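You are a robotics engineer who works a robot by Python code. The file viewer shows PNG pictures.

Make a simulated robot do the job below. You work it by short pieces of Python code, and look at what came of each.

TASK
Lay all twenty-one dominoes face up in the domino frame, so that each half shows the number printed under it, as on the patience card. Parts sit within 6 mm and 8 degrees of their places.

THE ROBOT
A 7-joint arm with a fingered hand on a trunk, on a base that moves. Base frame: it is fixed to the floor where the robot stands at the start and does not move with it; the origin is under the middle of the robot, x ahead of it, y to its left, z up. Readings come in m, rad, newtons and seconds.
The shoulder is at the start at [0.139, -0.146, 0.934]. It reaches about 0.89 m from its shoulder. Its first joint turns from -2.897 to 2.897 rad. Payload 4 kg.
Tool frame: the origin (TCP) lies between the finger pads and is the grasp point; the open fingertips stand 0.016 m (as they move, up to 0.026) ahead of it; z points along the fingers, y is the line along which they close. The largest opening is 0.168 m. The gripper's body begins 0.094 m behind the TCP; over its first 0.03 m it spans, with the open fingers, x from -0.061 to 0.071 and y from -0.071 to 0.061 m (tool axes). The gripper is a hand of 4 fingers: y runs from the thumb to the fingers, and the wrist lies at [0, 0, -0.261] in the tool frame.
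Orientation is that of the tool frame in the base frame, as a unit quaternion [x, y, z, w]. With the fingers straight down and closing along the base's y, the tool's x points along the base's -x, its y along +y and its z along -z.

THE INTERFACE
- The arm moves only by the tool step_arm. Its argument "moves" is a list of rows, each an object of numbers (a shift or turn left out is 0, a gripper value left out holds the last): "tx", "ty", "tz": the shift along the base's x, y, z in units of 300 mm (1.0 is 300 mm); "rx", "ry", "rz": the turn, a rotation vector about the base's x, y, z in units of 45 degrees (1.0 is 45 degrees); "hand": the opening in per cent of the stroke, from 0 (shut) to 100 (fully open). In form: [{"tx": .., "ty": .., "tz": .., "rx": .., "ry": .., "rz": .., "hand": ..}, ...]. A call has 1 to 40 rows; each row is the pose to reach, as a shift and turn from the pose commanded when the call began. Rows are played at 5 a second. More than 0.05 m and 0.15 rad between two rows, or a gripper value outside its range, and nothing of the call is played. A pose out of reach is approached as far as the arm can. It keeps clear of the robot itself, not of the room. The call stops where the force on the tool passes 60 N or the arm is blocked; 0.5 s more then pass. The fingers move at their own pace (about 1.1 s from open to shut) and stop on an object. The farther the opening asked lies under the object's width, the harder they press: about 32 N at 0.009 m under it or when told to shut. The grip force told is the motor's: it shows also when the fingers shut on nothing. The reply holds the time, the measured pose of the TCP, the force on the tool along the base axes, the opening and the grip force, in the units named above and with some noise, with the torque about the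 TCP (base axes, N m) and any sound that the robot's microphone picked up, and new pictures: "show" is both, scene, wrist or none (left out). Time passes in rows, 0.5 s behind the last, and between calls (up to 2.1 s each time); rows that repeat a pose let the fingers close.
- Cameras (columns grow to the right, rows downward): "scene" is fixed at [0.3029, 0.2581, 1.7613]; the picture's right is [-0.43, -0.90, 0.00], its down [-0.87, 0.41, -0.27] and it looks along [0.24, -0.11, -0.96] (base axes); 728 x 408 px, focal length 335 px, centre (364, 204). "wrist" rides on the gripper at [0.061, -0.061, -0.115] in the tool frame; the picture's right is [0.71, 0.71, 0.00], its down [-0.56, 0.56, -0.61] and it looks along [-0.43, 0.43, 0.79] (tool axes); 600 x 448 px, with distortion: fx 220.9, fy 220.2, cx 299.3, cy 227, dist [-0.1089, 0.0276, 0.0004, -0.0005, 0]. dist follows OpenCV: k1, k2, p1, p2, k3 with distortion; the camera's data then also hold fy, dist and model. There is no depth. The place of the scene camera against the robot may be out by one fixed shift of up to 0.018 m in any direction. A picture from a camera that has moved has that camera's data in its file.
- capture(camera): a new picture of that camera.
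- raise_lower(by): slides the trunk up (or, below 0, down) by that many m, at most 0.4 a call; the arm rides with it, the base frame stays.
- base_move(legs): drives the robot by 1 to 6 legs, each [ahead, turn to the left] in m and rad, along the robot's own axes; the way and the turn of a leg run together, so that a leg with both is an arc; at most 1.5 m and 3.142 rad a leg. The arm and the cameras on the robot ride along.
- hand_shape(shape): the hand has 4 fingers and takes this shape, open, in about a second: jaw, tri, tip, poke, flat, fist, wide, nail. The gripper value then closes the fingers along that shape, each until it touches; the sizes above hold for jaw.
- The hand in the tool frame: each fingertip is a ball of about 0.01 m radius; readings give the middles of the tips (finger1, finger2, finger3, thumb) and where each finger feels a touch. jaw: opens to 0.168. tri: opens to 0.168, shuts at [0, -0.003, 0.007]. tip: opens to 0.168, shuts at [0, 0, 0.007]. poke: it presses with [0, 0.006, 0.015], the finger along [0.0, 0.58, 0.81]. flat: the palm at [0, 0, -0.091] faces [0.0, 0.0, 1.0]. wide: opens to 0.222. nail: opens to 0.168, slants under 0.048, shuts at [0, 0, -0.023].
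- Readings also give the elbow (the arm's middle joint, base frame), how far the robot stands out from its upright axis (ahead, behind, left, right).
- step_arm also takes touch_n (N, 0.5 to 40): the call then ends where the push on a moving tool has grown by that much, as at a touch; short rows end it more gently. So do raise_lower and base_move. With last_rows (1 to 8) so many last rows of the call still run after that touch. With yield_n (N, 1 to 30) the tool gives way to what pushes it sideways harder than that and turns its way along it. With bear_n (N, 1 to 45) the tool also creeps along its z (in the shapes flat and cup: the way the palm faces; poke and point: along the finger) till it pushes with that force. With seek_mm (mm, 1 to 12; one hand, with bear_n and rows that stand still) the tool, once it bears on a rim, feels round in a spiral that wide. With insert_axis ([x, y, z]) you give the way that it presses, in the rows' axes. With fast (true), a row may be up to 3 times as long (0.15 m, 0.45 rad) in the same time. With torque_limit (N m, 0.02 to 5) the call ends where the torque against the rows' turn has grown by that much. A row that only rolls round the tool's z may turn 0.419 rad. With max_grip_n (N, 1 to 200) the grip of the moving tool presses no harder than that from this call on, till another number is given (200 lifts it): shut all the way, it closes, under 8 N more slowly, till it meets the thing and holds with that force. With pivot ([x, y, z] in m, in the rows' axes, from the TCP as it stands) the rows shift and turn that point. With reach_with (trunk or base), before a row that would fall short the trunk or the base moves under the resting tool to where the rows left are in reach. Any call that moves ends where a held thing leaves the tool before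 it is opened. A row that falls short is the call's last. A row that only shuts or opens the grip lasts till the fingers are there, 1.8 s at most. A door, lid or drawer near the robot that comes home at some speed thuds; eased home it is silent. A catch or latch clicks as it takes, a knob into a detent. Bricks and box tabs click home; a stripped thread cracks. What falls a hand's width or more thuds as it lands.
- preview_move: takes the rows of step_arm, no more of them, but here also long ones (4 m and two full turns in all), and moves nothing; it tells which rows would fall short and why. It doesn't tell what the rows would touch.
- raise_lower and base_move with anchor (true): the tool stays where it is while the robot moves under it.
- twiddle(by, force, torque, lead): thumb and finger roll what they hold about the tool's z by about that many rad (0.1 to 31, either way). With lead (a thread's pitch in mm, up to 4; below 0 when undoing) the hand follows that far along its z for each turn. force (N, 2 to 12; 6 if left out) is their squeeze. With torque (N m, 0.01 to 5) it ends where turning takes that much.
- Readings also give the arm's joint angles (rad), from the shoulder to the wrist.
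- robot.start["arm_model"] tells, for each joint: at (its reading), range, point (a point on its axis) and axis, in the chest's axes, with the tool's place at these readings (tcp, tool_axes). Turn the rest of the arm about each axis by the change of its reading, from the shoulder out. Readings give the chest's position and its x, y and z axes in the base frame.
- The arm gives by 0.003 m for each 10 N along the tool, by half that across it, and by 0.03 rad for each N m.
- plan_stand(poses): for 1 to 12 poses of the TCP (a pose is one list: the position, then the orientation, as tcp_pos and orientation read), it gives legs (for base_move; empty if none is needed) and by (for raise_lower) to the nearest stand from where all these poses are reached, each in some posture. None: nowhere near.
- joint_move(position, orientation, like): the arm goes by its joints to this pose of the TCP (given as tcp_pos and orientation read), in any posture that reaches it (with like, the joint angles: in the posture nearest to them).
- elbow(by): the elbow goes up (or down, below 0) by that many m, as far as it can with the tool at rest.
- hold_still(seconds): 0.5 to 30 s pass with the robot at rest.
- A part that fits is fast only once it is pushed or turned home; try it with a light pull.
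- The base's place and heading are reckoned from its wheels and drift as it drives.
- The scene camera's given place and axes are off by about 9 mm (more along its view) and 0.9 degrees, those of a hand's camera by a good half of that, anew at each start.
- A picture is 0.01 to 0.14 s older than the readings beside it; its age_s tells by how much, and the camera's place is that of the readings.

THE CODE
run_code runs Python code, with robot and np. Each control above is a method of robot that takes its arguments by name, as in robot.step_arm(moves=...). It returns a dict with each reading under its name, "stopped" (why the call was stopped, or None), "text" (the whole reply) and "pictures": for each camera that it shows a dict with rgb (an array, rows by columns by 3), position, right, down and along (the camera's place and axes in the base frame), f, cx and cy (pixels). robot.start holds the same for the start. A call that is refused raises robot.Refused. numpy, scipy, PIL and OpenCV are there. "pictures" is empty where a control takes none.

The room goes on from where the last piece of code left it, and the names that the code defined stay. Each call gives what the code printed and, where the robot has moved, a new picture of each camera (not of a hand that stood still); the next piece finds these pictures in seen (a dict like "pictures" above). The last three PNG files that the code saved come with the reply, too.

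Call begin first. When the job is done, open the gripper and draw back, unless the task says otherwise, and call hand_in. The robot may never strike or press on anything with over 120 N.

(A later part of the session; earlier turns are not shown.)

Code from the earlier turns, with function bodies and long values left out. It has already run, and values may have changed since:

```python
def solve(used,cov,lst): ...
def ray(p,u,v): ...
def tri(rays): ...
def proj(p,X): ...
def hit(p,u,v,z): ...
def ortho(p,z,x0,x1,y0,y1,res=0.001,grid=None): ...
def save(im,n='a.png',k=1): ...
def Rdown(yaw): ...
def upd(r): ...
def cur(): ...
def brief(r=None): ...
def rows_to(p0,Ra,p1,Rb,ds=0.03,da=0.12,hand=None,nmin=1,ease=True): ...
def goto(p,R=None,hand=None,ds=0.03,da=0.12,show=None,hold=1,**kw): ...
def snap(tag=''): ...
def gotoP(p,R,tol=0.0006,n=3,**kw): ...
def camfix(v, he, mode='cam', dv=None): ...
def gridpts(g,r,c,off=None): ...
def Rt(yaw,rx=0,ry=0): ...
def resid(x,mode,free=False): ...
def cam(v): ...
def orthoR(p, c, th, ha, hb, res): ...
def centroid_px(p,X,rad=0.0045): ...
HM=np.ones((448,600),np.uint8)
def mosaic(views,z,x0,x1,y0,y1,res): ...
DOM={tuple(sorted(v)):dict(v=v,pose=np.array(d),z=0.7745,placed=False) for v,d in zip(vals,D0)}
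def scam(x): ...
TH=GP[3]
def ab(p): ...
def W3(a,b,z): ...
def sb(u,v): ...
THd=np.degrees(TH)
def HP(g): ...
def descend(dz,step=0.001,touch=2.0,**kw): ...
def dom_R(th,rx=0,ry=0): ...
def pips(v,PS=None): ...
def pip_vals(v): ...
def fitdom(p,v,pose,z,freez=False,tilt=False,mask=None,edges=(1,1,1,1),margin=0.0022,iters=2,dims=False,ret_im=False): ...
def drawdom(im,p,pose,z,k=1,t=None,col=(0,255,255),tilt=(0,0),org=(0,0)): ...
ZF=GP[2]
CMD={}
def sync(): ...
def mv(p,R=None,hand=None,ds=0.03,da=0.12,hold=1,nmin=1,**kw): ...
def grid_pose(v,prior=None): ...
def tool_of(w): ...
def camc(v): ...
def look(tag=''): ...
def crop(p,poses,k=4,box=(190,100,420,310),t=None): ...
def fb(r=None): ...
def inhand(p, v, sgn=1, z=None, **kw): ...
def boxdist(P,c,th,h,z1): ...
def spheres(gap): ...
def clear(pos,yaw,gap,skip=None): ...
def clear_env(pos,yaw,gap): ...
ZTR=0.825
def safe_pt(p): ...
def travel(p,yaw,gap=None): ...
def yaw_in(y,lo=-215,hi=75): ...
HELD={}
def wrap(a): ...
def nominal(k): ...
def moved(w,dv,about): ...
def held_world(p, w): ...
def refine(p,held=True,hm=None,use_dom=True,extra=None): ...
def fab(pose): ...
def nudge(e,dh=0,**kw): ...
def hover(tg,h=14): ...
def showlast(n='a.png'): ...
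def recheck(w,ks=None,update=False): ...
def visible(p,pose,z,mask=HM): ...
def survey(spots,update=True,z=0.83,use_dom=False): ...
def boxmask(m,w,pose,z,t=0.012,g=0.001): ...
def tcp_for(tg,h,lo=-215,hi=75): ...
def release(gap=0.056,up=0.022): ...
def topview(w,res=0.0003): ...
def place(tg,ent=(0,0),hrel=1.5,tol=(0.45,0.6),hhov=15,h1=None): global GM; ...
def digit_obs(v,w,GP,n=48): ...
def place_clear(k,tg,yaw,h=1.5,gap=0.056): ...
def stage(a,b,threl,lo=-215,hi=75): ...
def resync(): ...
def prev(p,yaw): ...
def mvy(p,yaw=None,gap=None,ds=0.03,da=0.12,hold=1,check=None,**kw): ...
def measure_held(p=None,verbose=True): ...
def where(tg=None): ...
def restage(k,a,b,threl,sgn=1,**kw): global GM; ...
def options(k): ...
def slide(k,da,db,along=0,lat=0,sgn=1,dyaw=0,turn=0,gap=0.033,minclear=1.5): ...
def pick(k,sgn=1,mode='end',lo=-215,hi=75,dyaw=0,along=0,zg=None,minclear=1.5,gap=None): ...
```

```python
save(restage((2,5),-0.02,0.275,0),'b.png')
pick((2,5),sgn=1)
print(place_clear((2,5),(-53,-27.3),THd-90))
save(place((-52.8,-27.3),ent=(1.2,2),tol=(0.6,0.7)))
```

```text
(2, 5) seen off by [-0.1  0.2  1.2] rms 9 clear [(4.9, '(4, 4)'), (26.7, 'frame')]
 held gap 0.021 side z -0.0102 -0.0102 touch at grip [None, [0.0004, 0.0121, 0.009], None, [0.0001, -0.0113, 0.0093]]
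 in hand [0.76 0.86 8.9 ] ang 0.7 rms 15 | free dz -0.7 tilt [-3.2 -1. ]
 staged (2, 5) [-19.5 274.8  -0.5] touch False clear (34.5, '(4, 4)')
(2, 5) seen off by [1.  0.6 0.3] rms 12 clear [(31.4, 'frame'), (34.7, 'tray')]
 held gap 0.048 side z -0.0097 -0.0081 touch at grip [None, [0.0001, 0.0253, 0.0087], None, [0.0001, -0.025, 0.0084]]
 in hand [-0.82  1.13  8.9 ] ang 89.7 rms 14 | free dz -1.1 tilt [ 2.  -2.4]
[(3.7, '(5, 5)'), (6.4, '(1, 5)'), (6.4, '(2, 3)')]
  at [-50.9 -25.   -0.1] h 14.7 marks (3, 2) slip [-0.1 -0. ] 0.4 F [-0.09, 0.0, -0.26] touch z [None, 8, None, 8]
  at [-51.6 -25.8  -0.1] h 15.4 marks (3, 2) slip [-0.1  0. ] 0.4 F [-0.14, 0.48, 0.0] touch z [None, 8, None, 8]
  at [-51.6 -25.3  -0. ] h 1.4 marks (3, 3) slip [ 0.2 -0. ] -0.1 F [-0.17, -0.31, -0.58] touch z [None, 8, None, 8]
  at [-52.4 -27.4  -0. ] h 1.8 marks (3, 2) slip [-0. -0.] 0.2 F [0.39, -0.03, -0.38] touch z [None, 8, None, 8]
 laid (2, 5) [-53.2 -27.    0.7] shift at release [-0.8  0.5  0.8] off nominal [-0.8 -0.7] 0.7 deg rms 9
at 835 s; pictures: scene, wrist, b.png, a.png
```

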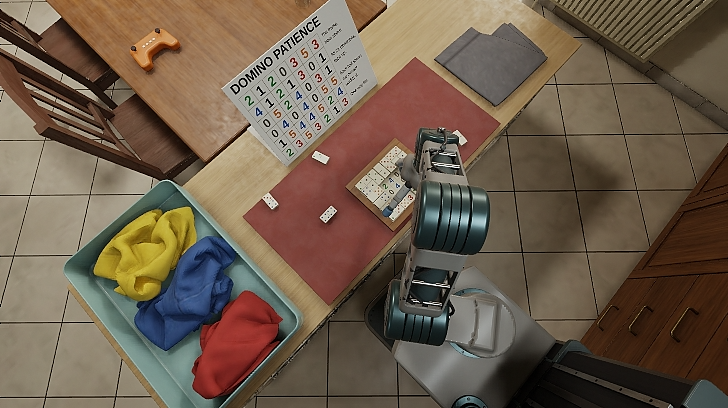

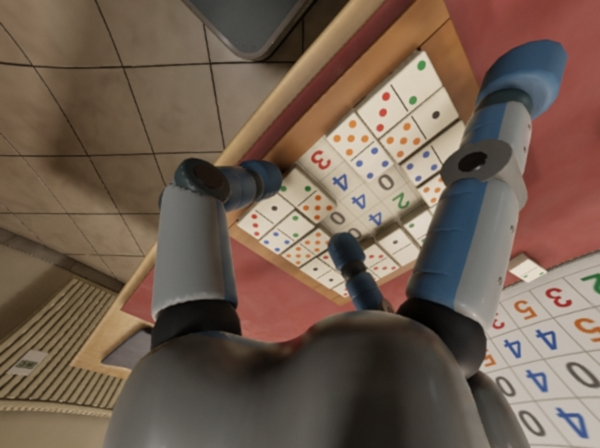

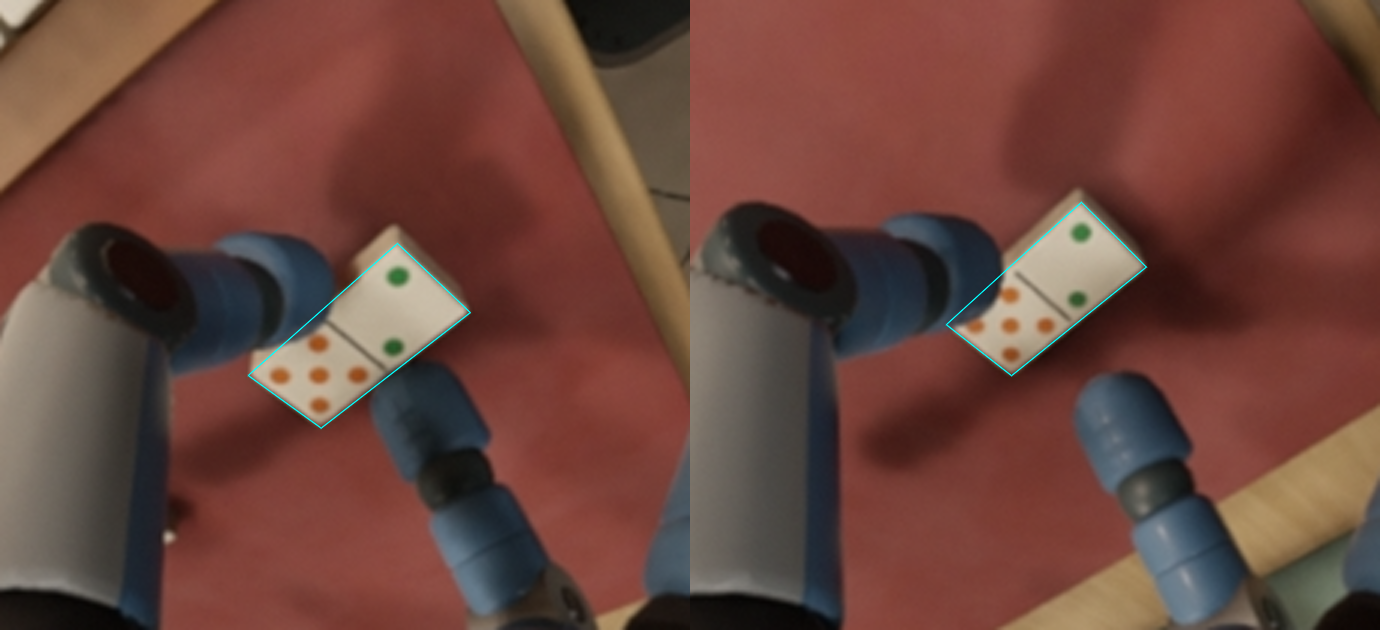

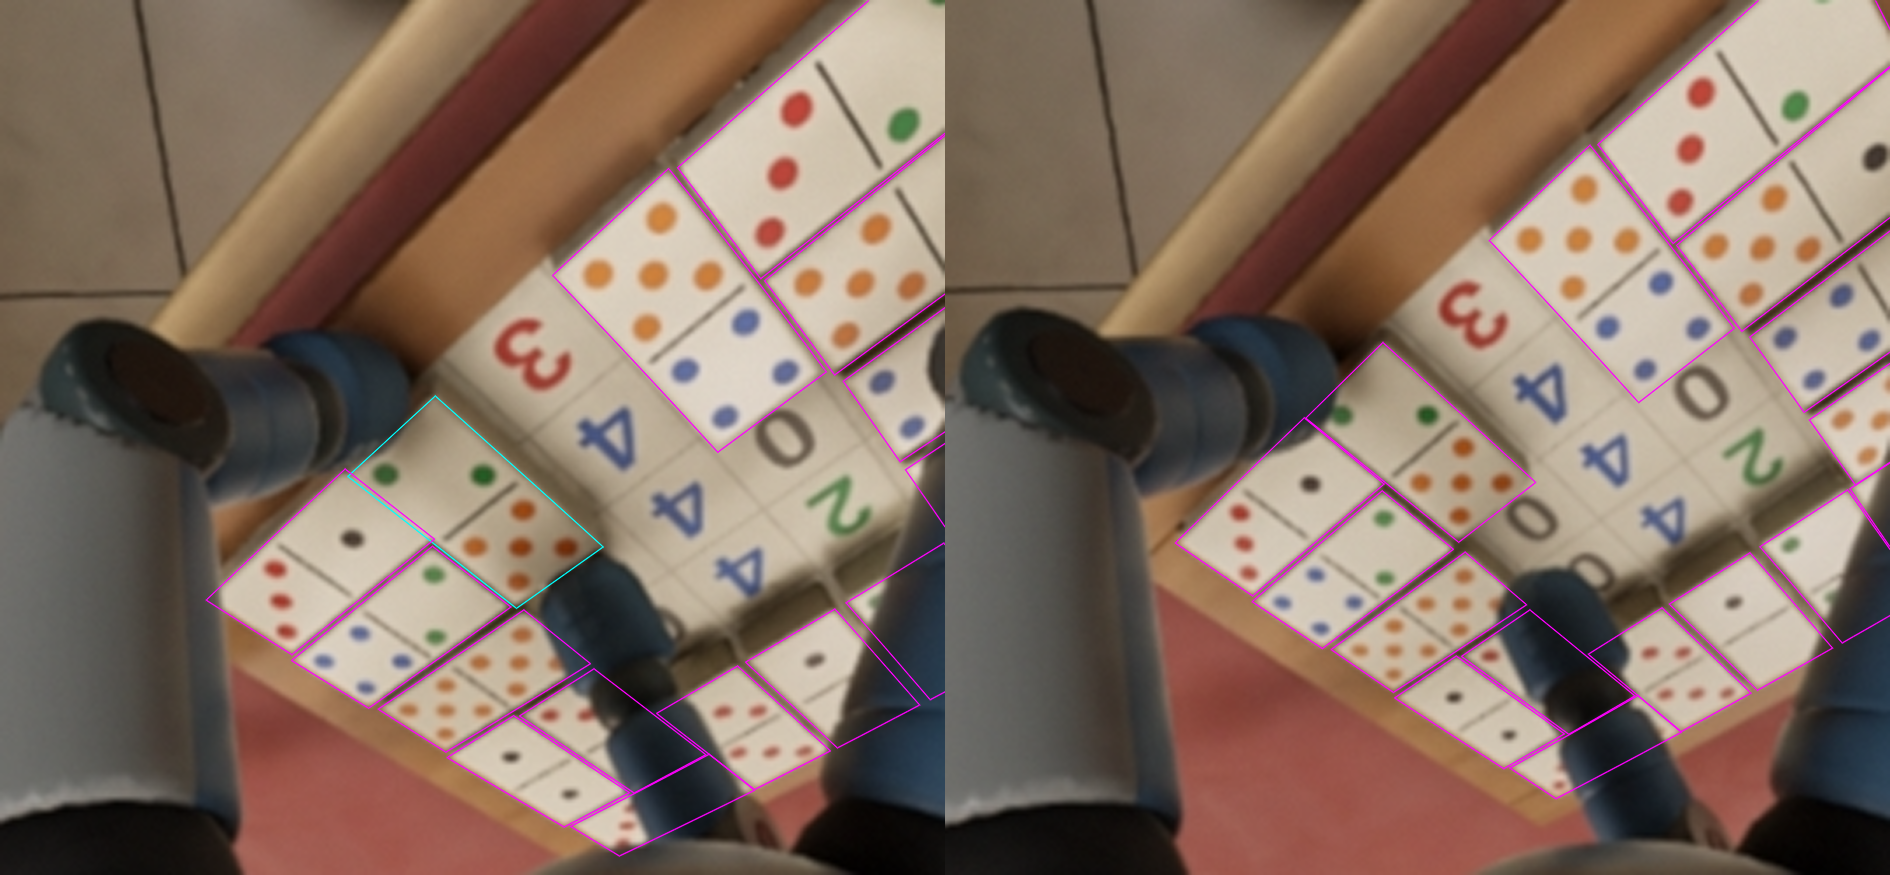

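```python
save(restage((3,4),-0.02,0.272,180),'b.png')
pick((3,4),sgn=-1)
print(nominal((3,4)),place_clear((3,4),(-53,0.4),THd-90))
save(place((-52.6,0.45),ent=(1.0,0),tol=(0.7,0.7)))
```

```text
(3, 4) seen off by [1.  1.1 3.3] rms 10 clear [(72.9, '(4, 4)'), (76.3, 'tray')]
 held gap 0.0227 side z -0.009 -0.0083 touch at grip [None, [-0.0004, 0.0134, 0.0094], None, [-0.0003, -0.011, 0.009]]
 in hand [0.85 1.99 8.9 ] ang 0.2 rms 20 | free dz -2.2 tilt [ 1.1 -2.3]
 staged (3, 4) [-19.8 272.2 179.6] touch False clear (34.8, '(4, 4)')
(3, 4) seen off by [ 1.  -0.   0.8] rms 12 clear [(29.1, 'frame'), (37.3, 'tray')]
 held gap 0.0482 side z -0.0099 -0.0095 touch at grip [None, [0.0005, 0.0257, 0.0076], None, [-0.0001, -0.0243, 0.0082]]
 in hand [0.2  1.93 8.9 ] ang -90.0 rms 15 | free dz -1.4 tilt [-1.8  2.5]
(array([-0.0524547,  0.       ]), np.float64(3.141592653589793)) [(9.3, '(4, 5)'), (9.8, '(2, 5)'), (19.6, '(2, 4)')]
  at [ -51.5   -0.2 -180. ] h 14.9 marks (0, 6) slip [-0.1 -0. ] 0.2 F [0.01, -0.12, -0.5] touch z [None, 9, None, 8]
  at [-51.5   1.1 180. ] h 1.7 marks (0, 6) slip [0.1 0. ] -0.1 F [-0.1, 0.64, -0.51] touch z [None, 8, None, 8]
  at [ -52.3    0.2 -180. ] h 1.5 marks (0, 6) slip [ 0. -0.] -0.0 F [0.14, 0.24, -0.61] touch z [None, 9, None, 8]
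 laid (3, 4) [-52.4   0.3 179.7] shift at release [ -0.    0.1 359.6] off nominal [0.1 0.3] -0.3 deg rms 11
at 886 s; pictures: scene, wrist, b.png, a.png
```

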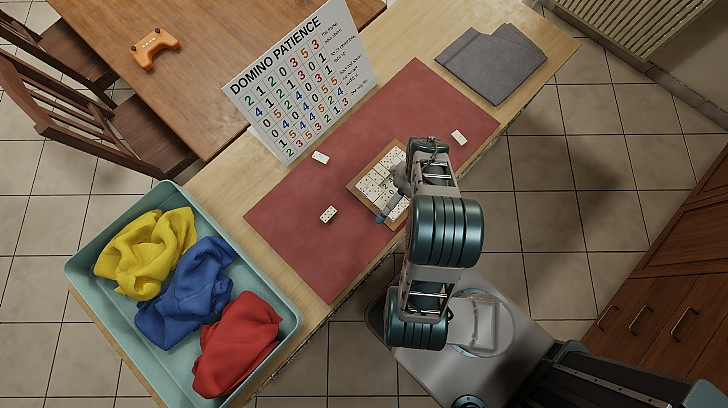

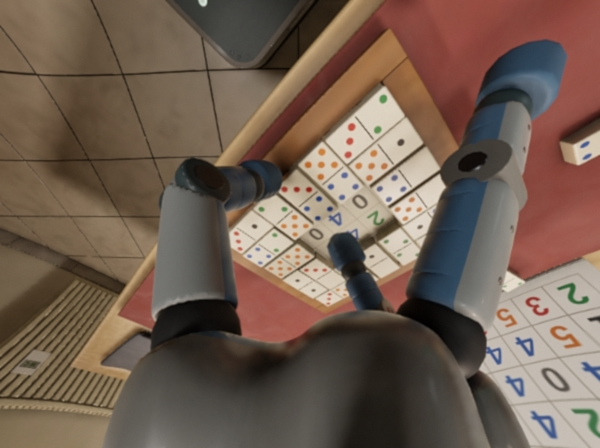

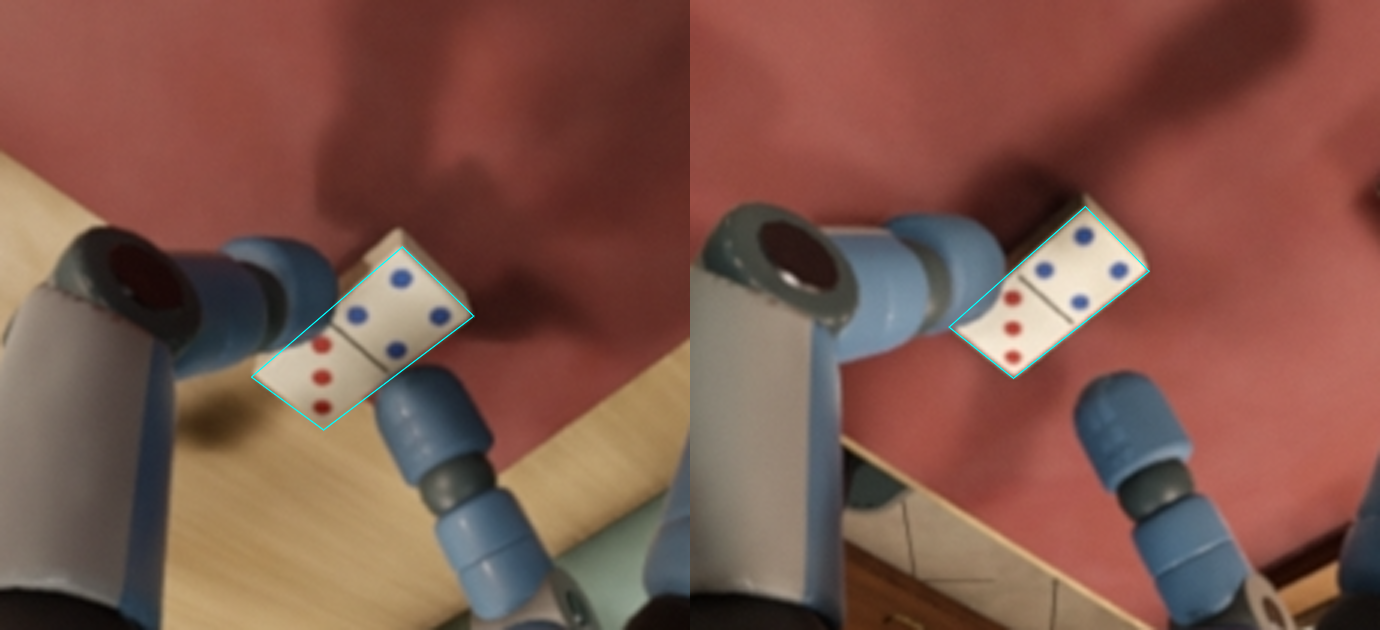

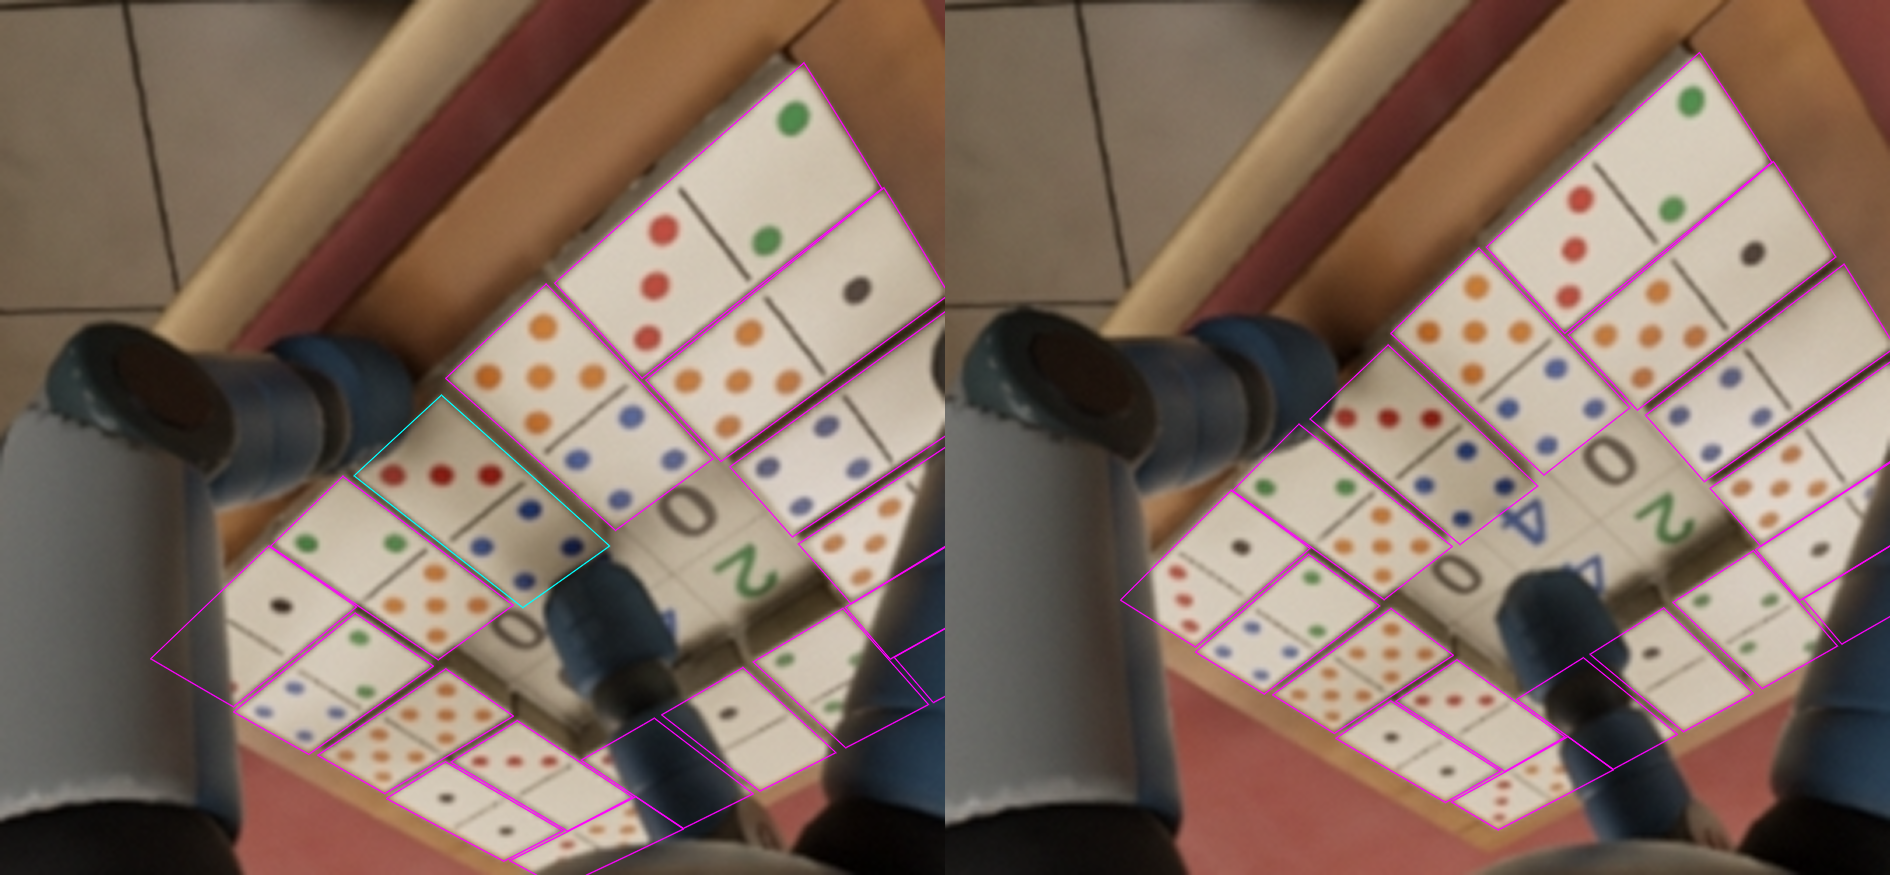

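```python
def survey(spots,update=True,z=0.83,use_dom=False):
    ws=[]
    for a,b,y in spots:
        travel(W3(a,b,z),y,0.168);mvy(W3(a,b,z),hold=2);ws.append(refine(look(),held=False,hm=HM,use_dom=use_dom))
    print('marks',[w['nd'] for w in ws]);report(ws,update);return ws
def report(ws,update=True):
    for k,d in DOM.items():
        if not d['placed']: continue
        gs=[];rays=[]
        for w in ws:
            if visible(w,d['pose'],d['z'],HM):
                g=fitdom(w,d['v'],d['pose'],d['z'],mask=HM,margin=0.0008,edges=(0,0,0,0) if sum(k)>=2 else (1,1,1,1))
                if g and np.linalg.norm(g['pose'][:2]-d['pose'][:2])<0.005:
                    gs.append(g['pose']);dd=np.array([*g['pose'][:2],g['z']])-w['position'];rays.append((w['position'],dd/np.linalg.norm(dd)))
        if not gs: print(k,'not seen');continue
        gs=np.array(gs);m=gs.mean(0);n,a=nominal(k)
        s='%s %s was %s n=%d spread %s off %s %.1f deg'%(k,fab(m).round(1),fab(d['pose']).round(1),len(gs),(np.ptp(ab(gs),axis=0)*1000).round(1),((ab(m)-n)*1000).round(1),np.degrees(wrap(m[2]-TH-a)))
        if len(rays)>1: s+=' top %.1f'%((tri(rays)[0][2]-ZF)*1000)
        print(s)
        if update: d['pose']=m
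ws=survey([(0.02,0.0,-24),(-0.02,0.0,-204),(0.0,0.03,-114),(0,-0.03,60)],z=0.85,use_dom=True)
save(np.hstack([topview(w,0.0004) for w in ws[:3]]))
```

```text
marks [(4, 14), (3, 14), (3, 17), (5, 16)]
(2, 3) [-65.4  66.2  89.6] was [-65.3  66.2  89.5] n=4 spread [0.2 0.2] off [0.2 0.6] -0.4 deg top 12.1
(4, 5) [-53.9  27.9   0.4] was [-53.8  27.9   0.6] n=4 spread [0.2 0.1] off [-1.5  1.7] 0.4 deg top 12.1
(3, 5) [ 65.4 -64.8 -90.1] was [ 65.4 -64.8 -90.2] n=3 spread [0.2 0.1] off [-0.1  0.8] -0.1 deg top 12.0
(3, 3) [ 52.6 -27.1   0.3] was [ 52.7 -27.3   0.3] n=4 spread [0.2 0.1] off [ 0.2 -0.9] 0.3 deg top 12.0
(0, 3) [ 27.6 -53.2   0.5] was [ 27.6 -53.3   0.4] n=4 spread [0.1 0.1] off [ 1.4 -0.8] 0.5 deg top 12.0
(5, 5) [-12.4 -65.3 -90.6] was [-12.4 -65.3 -90.7] n=3 spread [0.  0.1] off [0.7 0.3] -0.6 deg top 12.0
(0, 5) [ 15.1  67.1 -90. ] was [ 15.2  67.2 -89.8] n=3 spread [0.2 0.4] off [2.  1.5] 0.0 deg top 11.8
(3, 4) [-52.4   0.4 179.4] was [-52.4   0.3 179.7] n=4 spread [0.2 0.1] off [0.1 0.4] -0.6 deg top 12.1
(2, 2) [52.6 27.9  0.1] was [52.8 27.8  0.3] n=4 spread [0.2 0.1] off [0.1 1.7] 0.1 deg top 12.0
(2, 4) [-39.7 -66.7  90.3] was [-39.8 -66.6  90.2] n=3 spread [0.1 0.2] off [-0.4 -1.1] 0.3 deg top 12.0
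(1, 2) [65.3 66.6 90.1] was [65.4 66.7 90.1] n=3 spread [0.3 0.1] off [-0.3  1. ] 0.1 deg top 12.0
(1, 3) [-65.8 -65.  -90. ] was [-65.9 -65.  -90. ] n=4 spread [0.2 0.2] off [-0.3  0.6] 0.0 deg top 12.0
(1, 4) [ 40.2  65.8 -90. ] was [ 40.4  65.6 -90.1] n=3 spread [0.2 0.2] off [0.8 0.2] -0.0 deg top 12.0
(2, 5) [-53.4 -26.8   0.1] was [-53.2 -27.    0.7] n=4 spread [0.1 0.1] off [-1.  -0.6] 0.1 deg top 12.1
(0, 1) [52.8 -0.1 -0.1] was [52.8 -0.2  0.2] n=4 spread [0.3 0.5] off [ 0.4 -0.1] -0.1 deg top 11.6
(1, 5) [-39.9  66.4  90.2] was [-39.9  66.5  90.3] n=4 spread [0.2 0.2] off [-0.6  0.9] 0.2 deg top 12.1
(0, 4) [-12.5  67.   90.1] was [-12.4  67.1  90. ] n=3 spread [0.1 0.1] off [0.6 1.5] 0.1 deg top 12.1
(1, 1) [ 26.7 -79.2   0.5] was [ 26.6 -79.2   0.6] n=3 spread [0.2 0.2] off [ 0.5 -0.5] 0.5 deg top 12.1
at 910 s; pictures: scene, wrist, a.png
```

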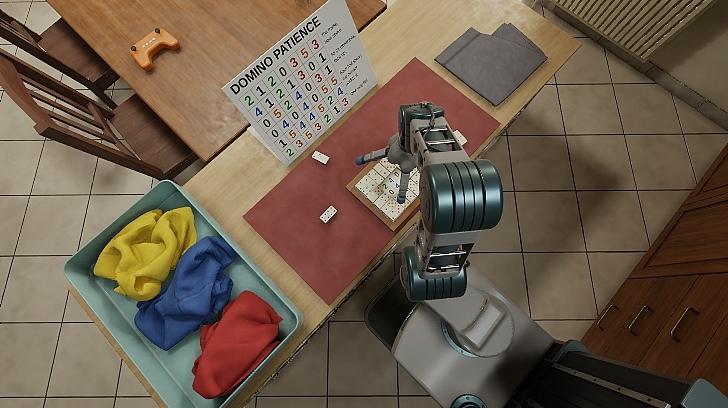

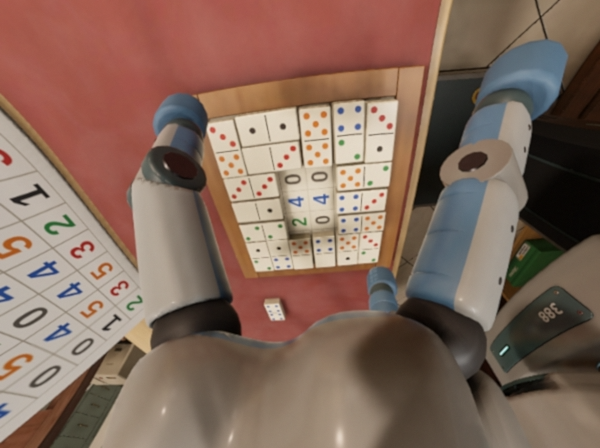

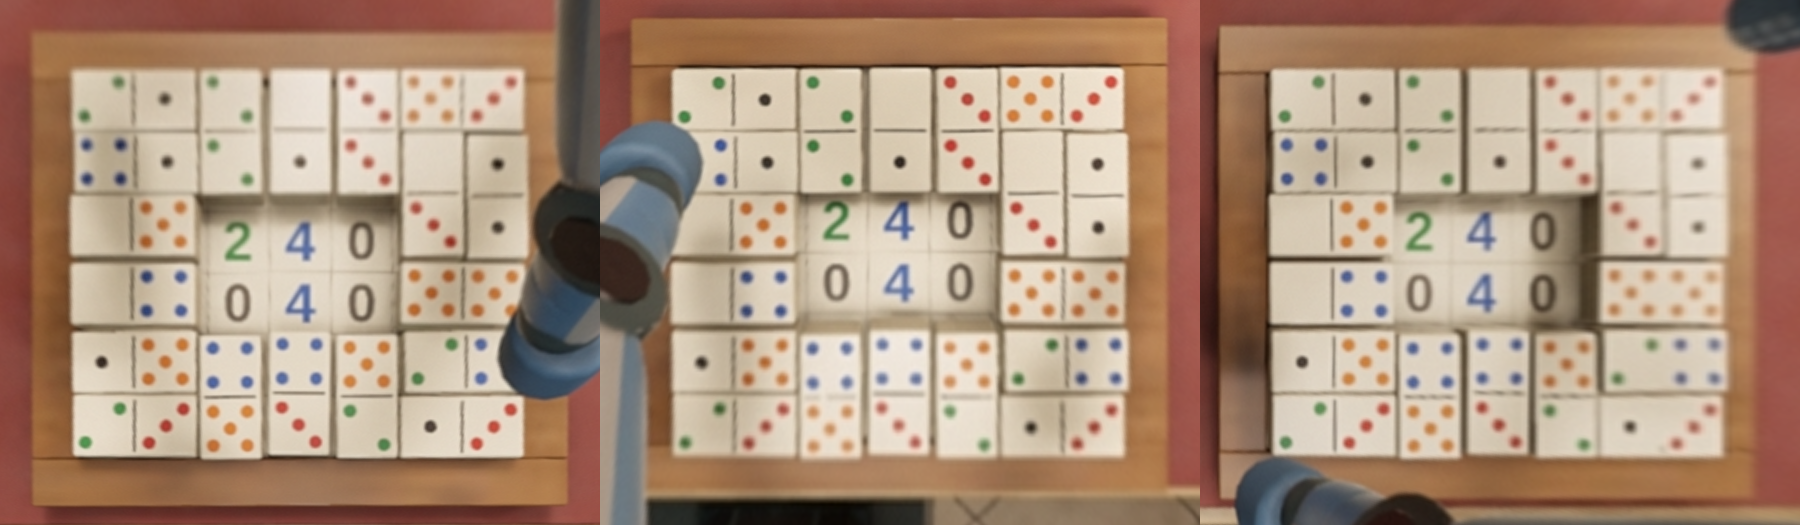

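```python
mvy(CMD['p'],gap=0.056,hold=3)
pick((0,2),sgn=1,gap=0.056)
save(place((-0.5,28.2),ent=(0,-1.2),hrel=10.3,tol=(0.6,0.7)))
```

```text
(0, 2) seen off by [-0.3 -0.  -0.9] rms 15 clear [(10.5, 'card'), (61.5, 'frame')]
 held gap 0.0488 side z -0.0079 -0.0101 touch at grip [None, [0.0001, 0.0245, 0.0085], None, [0.0003, -0.0249, 0.0078]]
 in hand [-0.13  0.84  8.9 ] ang 90.1 rms 10 | free dz -0.1 tilt [ 2.7 -1.5]
  at [-0.  27.2  0. ] h 15.3 marks (1, 9) slip [-0.1 -0.2] 0.9 F [0.36, -0.25, -0.62] touch z [None, 8, None, 8]
  at [ 0.2 27.3  0. ] h 10.4 marks (1, 9) slip [0.1 0. ] 0.6 F [-0.12, -0.16, -0.46] touch z [None, 8, None, 9]
  at [-0.5 28.1  0. ] h 10.2 marks (1, 9) slip [ 0.1 -0. ] 0.7 F [-0.02, 0.0, -0.56] touch z [None, 7, None, 9]
 laid (0, 2) [-2.  28.2 -0.3] shift at release [-1.5  0.1 -0.3] off nominal [-2.  2.] -0.3 deg rms 14
at 935 s; pictures: scene, wrist, a.png
```

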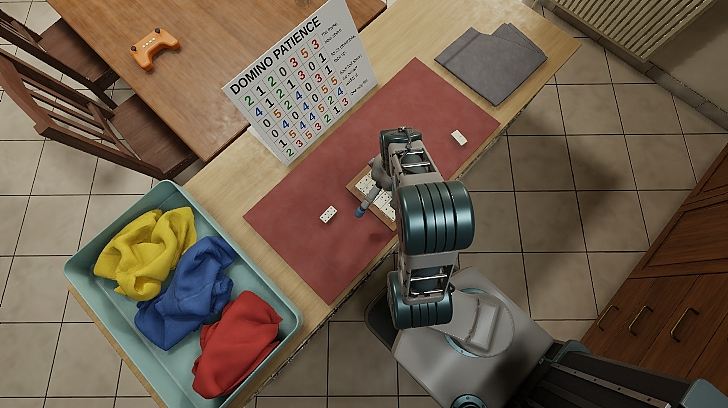

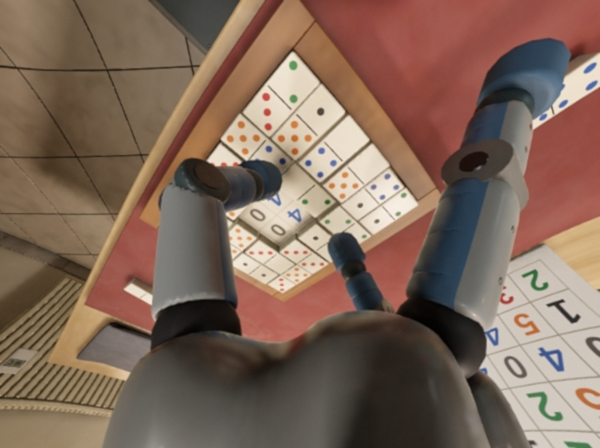

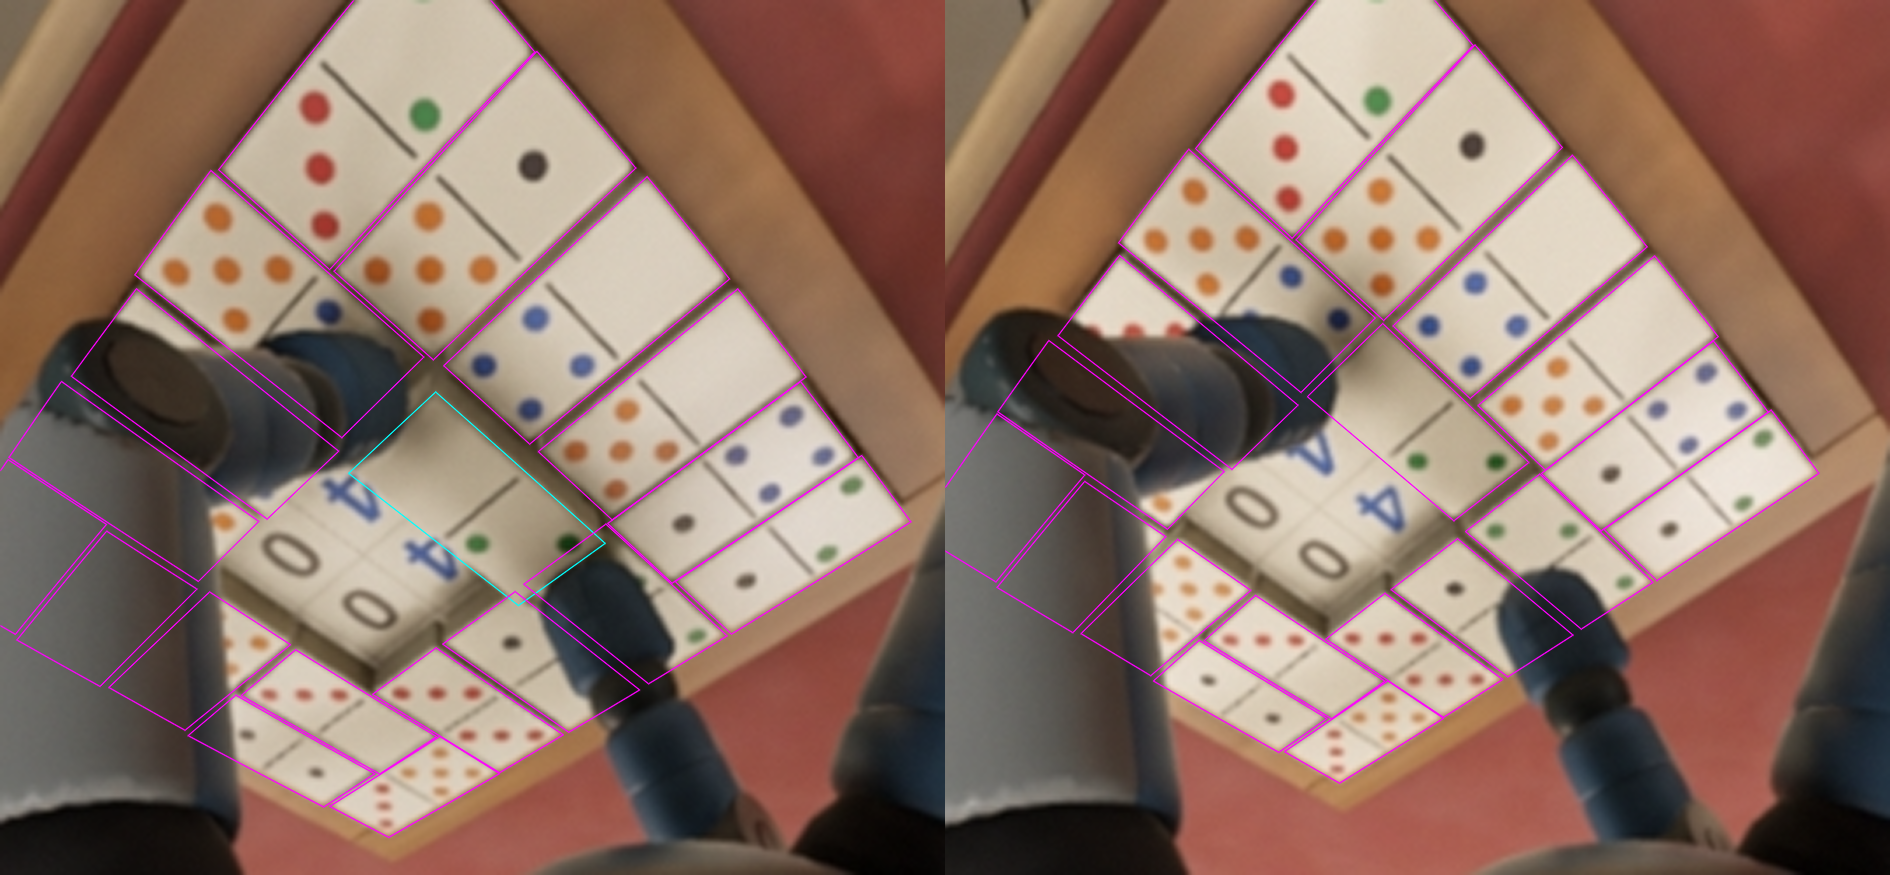

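```python
pick((0,0),sgn=1)
save(np.hstack([crop(HELD['pre'][0],[HELD['pre'][1]]),crop(HELD['view'][0],[HELD['view'][1]])]))
print(nominal((0,0)))
```

```text
(0, 0) seen off by [ 0.6  0.2 -0. ] rms 9 clear [(15.1, 'frame'), (28.7, '(2, 4)')]
 held gap 0.0458 side z -0.0076 -0.0109 touch at grip [None, [0.0004, 0.0253, 0.0086], None, [0.0001, -0.0254, 0.0086]]
 in hand [0.6 0.3 8.9] ang 90.1 rms 11 | free dz -1.2 tilt [0.4 0.4]
(array([ 0.        , -0.02622735]), np.float64(0.0))
at 944 s; pictures: scene, wrist, a.png
```

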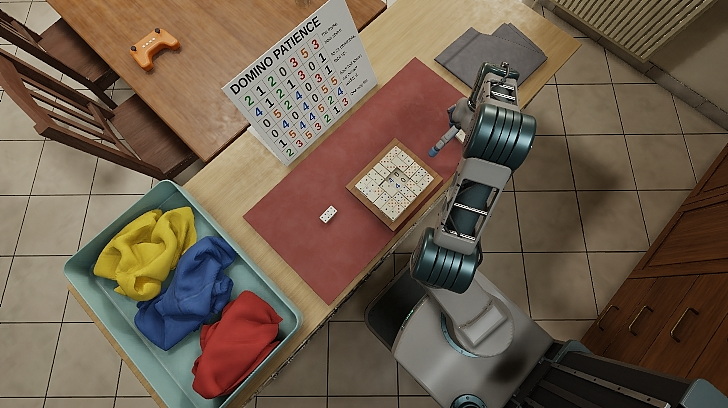

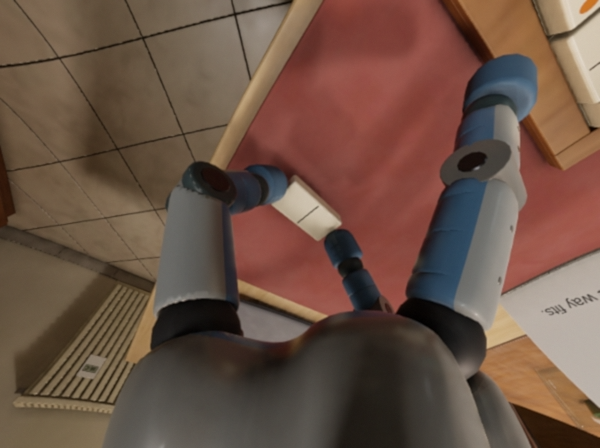

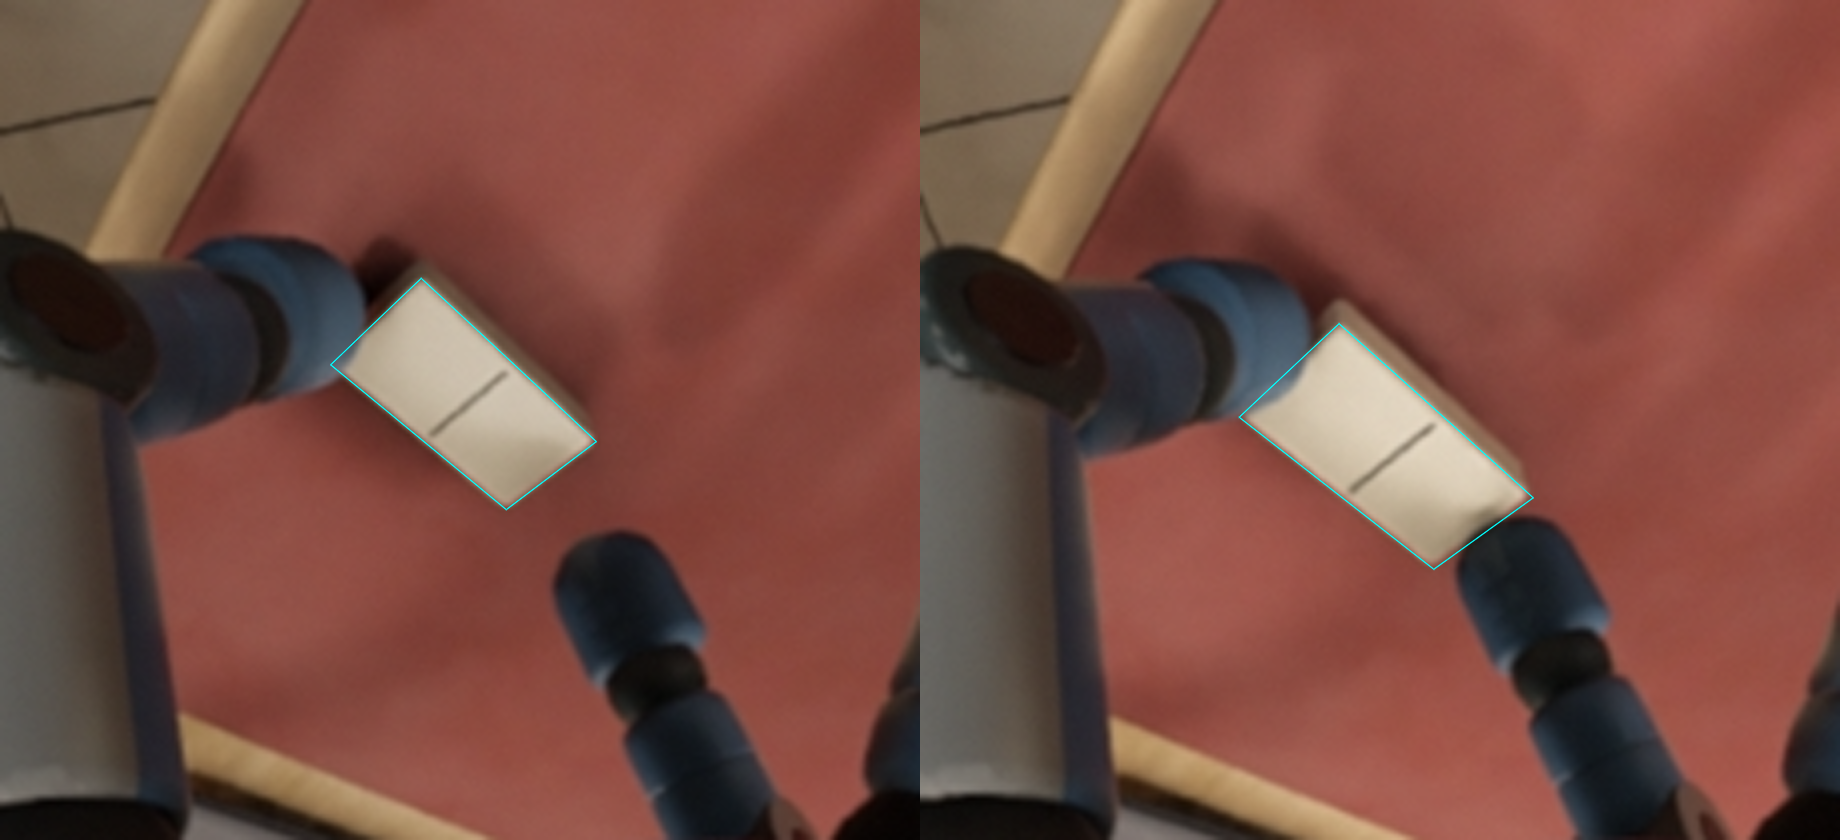

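```python
save(place((-0.1,-26.5),ent=(0,1.0),hrel=10.2,tol=(0.6,0.7)))
```

```text
at [  0.2 -25.1   0.1] h 14.8 marks (0, 7) slip [-0.1 -0.1] -0.2 F [0.25, -0.25, -0.51] touch z [None, 10, None, 8]
  at [  0.2 -25.3   0. ] h 10.6 marks (0, 7) slip [-0.1 -0. ] -0.4 F [0.16, -0.01, -0.05] touch z [None, 9, None, 9]
  at [ -0.1 -26.9   0. ] h 10.3 marks (0, 7) slip [-0.1  0. ] -0.4 F [-0.33, 0.03, -0.32] touch z [None, 10, None, 9]
 laid (0, 0) [  0.  -26.9  -0.5] shift at release [ 0.1 -0.1 -0.6] off nominal [ 0.  -0.7] -0.5 deg rms 11
at 953 s; pictures: scene, wrist, a.png
```

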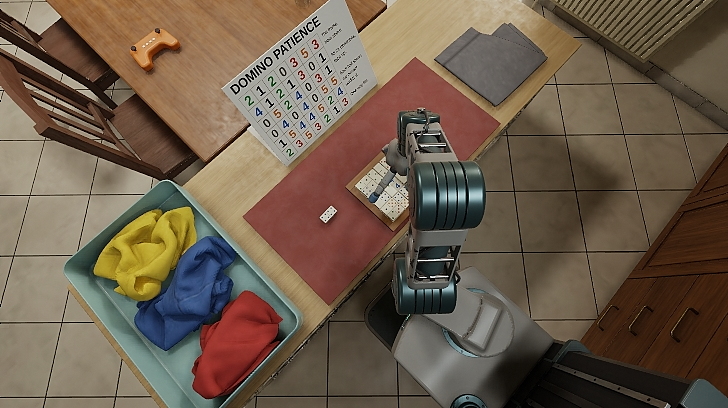

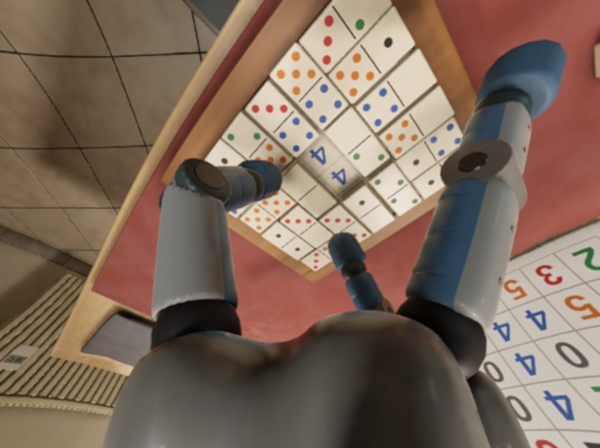

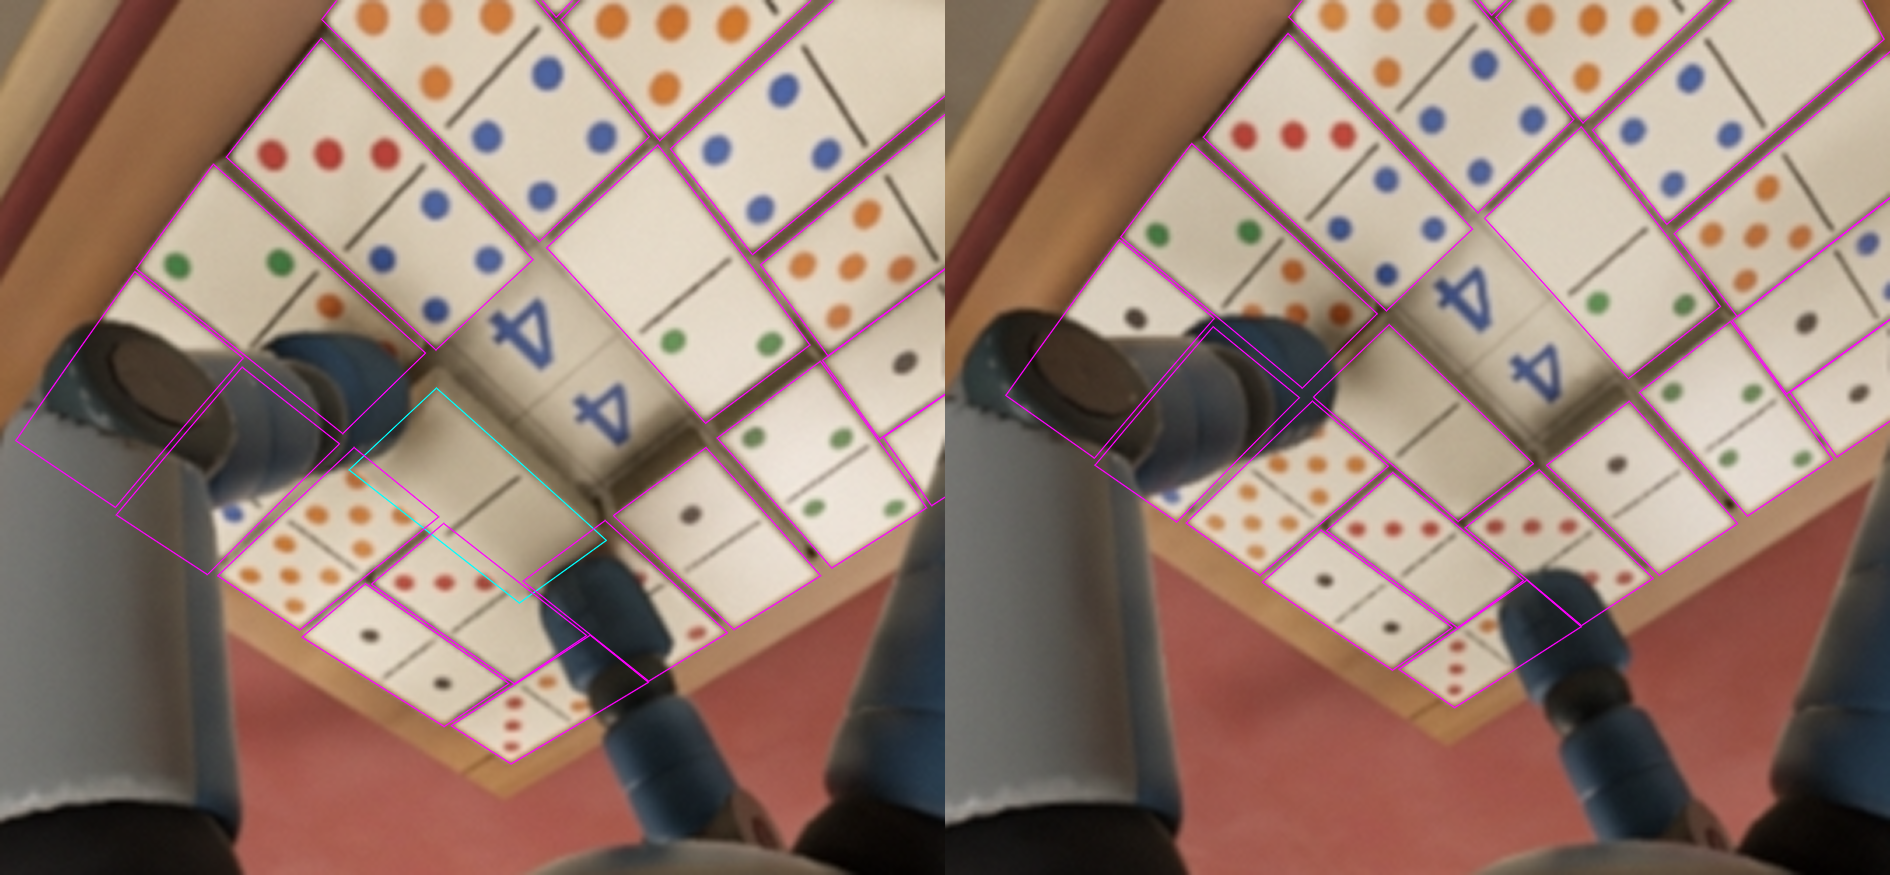

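```python
pick((4,4),sgn=1)
save(place((0.5,0.65),ent=(0,0),hrel=10.2,tol=(0.7,0.7)))
```

```text
(4, 4) seen off by [-0.2 -0.2  0.3] rms 16 clear [(36.3, 'frame'), (48.8, '(1, 2)')]
 held gap 0.0476 side z -0.0104 -0.0098 touch at grip [None, [0.0004, 0.0253, 0.0085], None, [0.0, -0.0256, 0.008]]
 in hand [-0.73  0.8   8.9 ] ang 90.2 rms 18 | free dz -0.3 tilt [ 1.9 -2.3]
  at [ 0.7  0.7 -0.2] h 14.9 marks (0, 11) slip [-0.2 -0. ] -0.1 F [0.14, 0.04, -0.07] touch z [None, 8, None, 8]
  at [0.8 0.7 0.3] h 10.4 marks (0, 10) slip [-0.1  0. ] -0.1 F [0.07, -0.22, 0.03] touch z [None, 8, None, 8]
 laid (4, 4) [-1.7  3.3  0.3] shift at release [-2.5  2.6  0. ] off nominal [-1.7  3.3] 0.3 deg rms 17
at 972 s; pictures: scene, wrist, a.png
```

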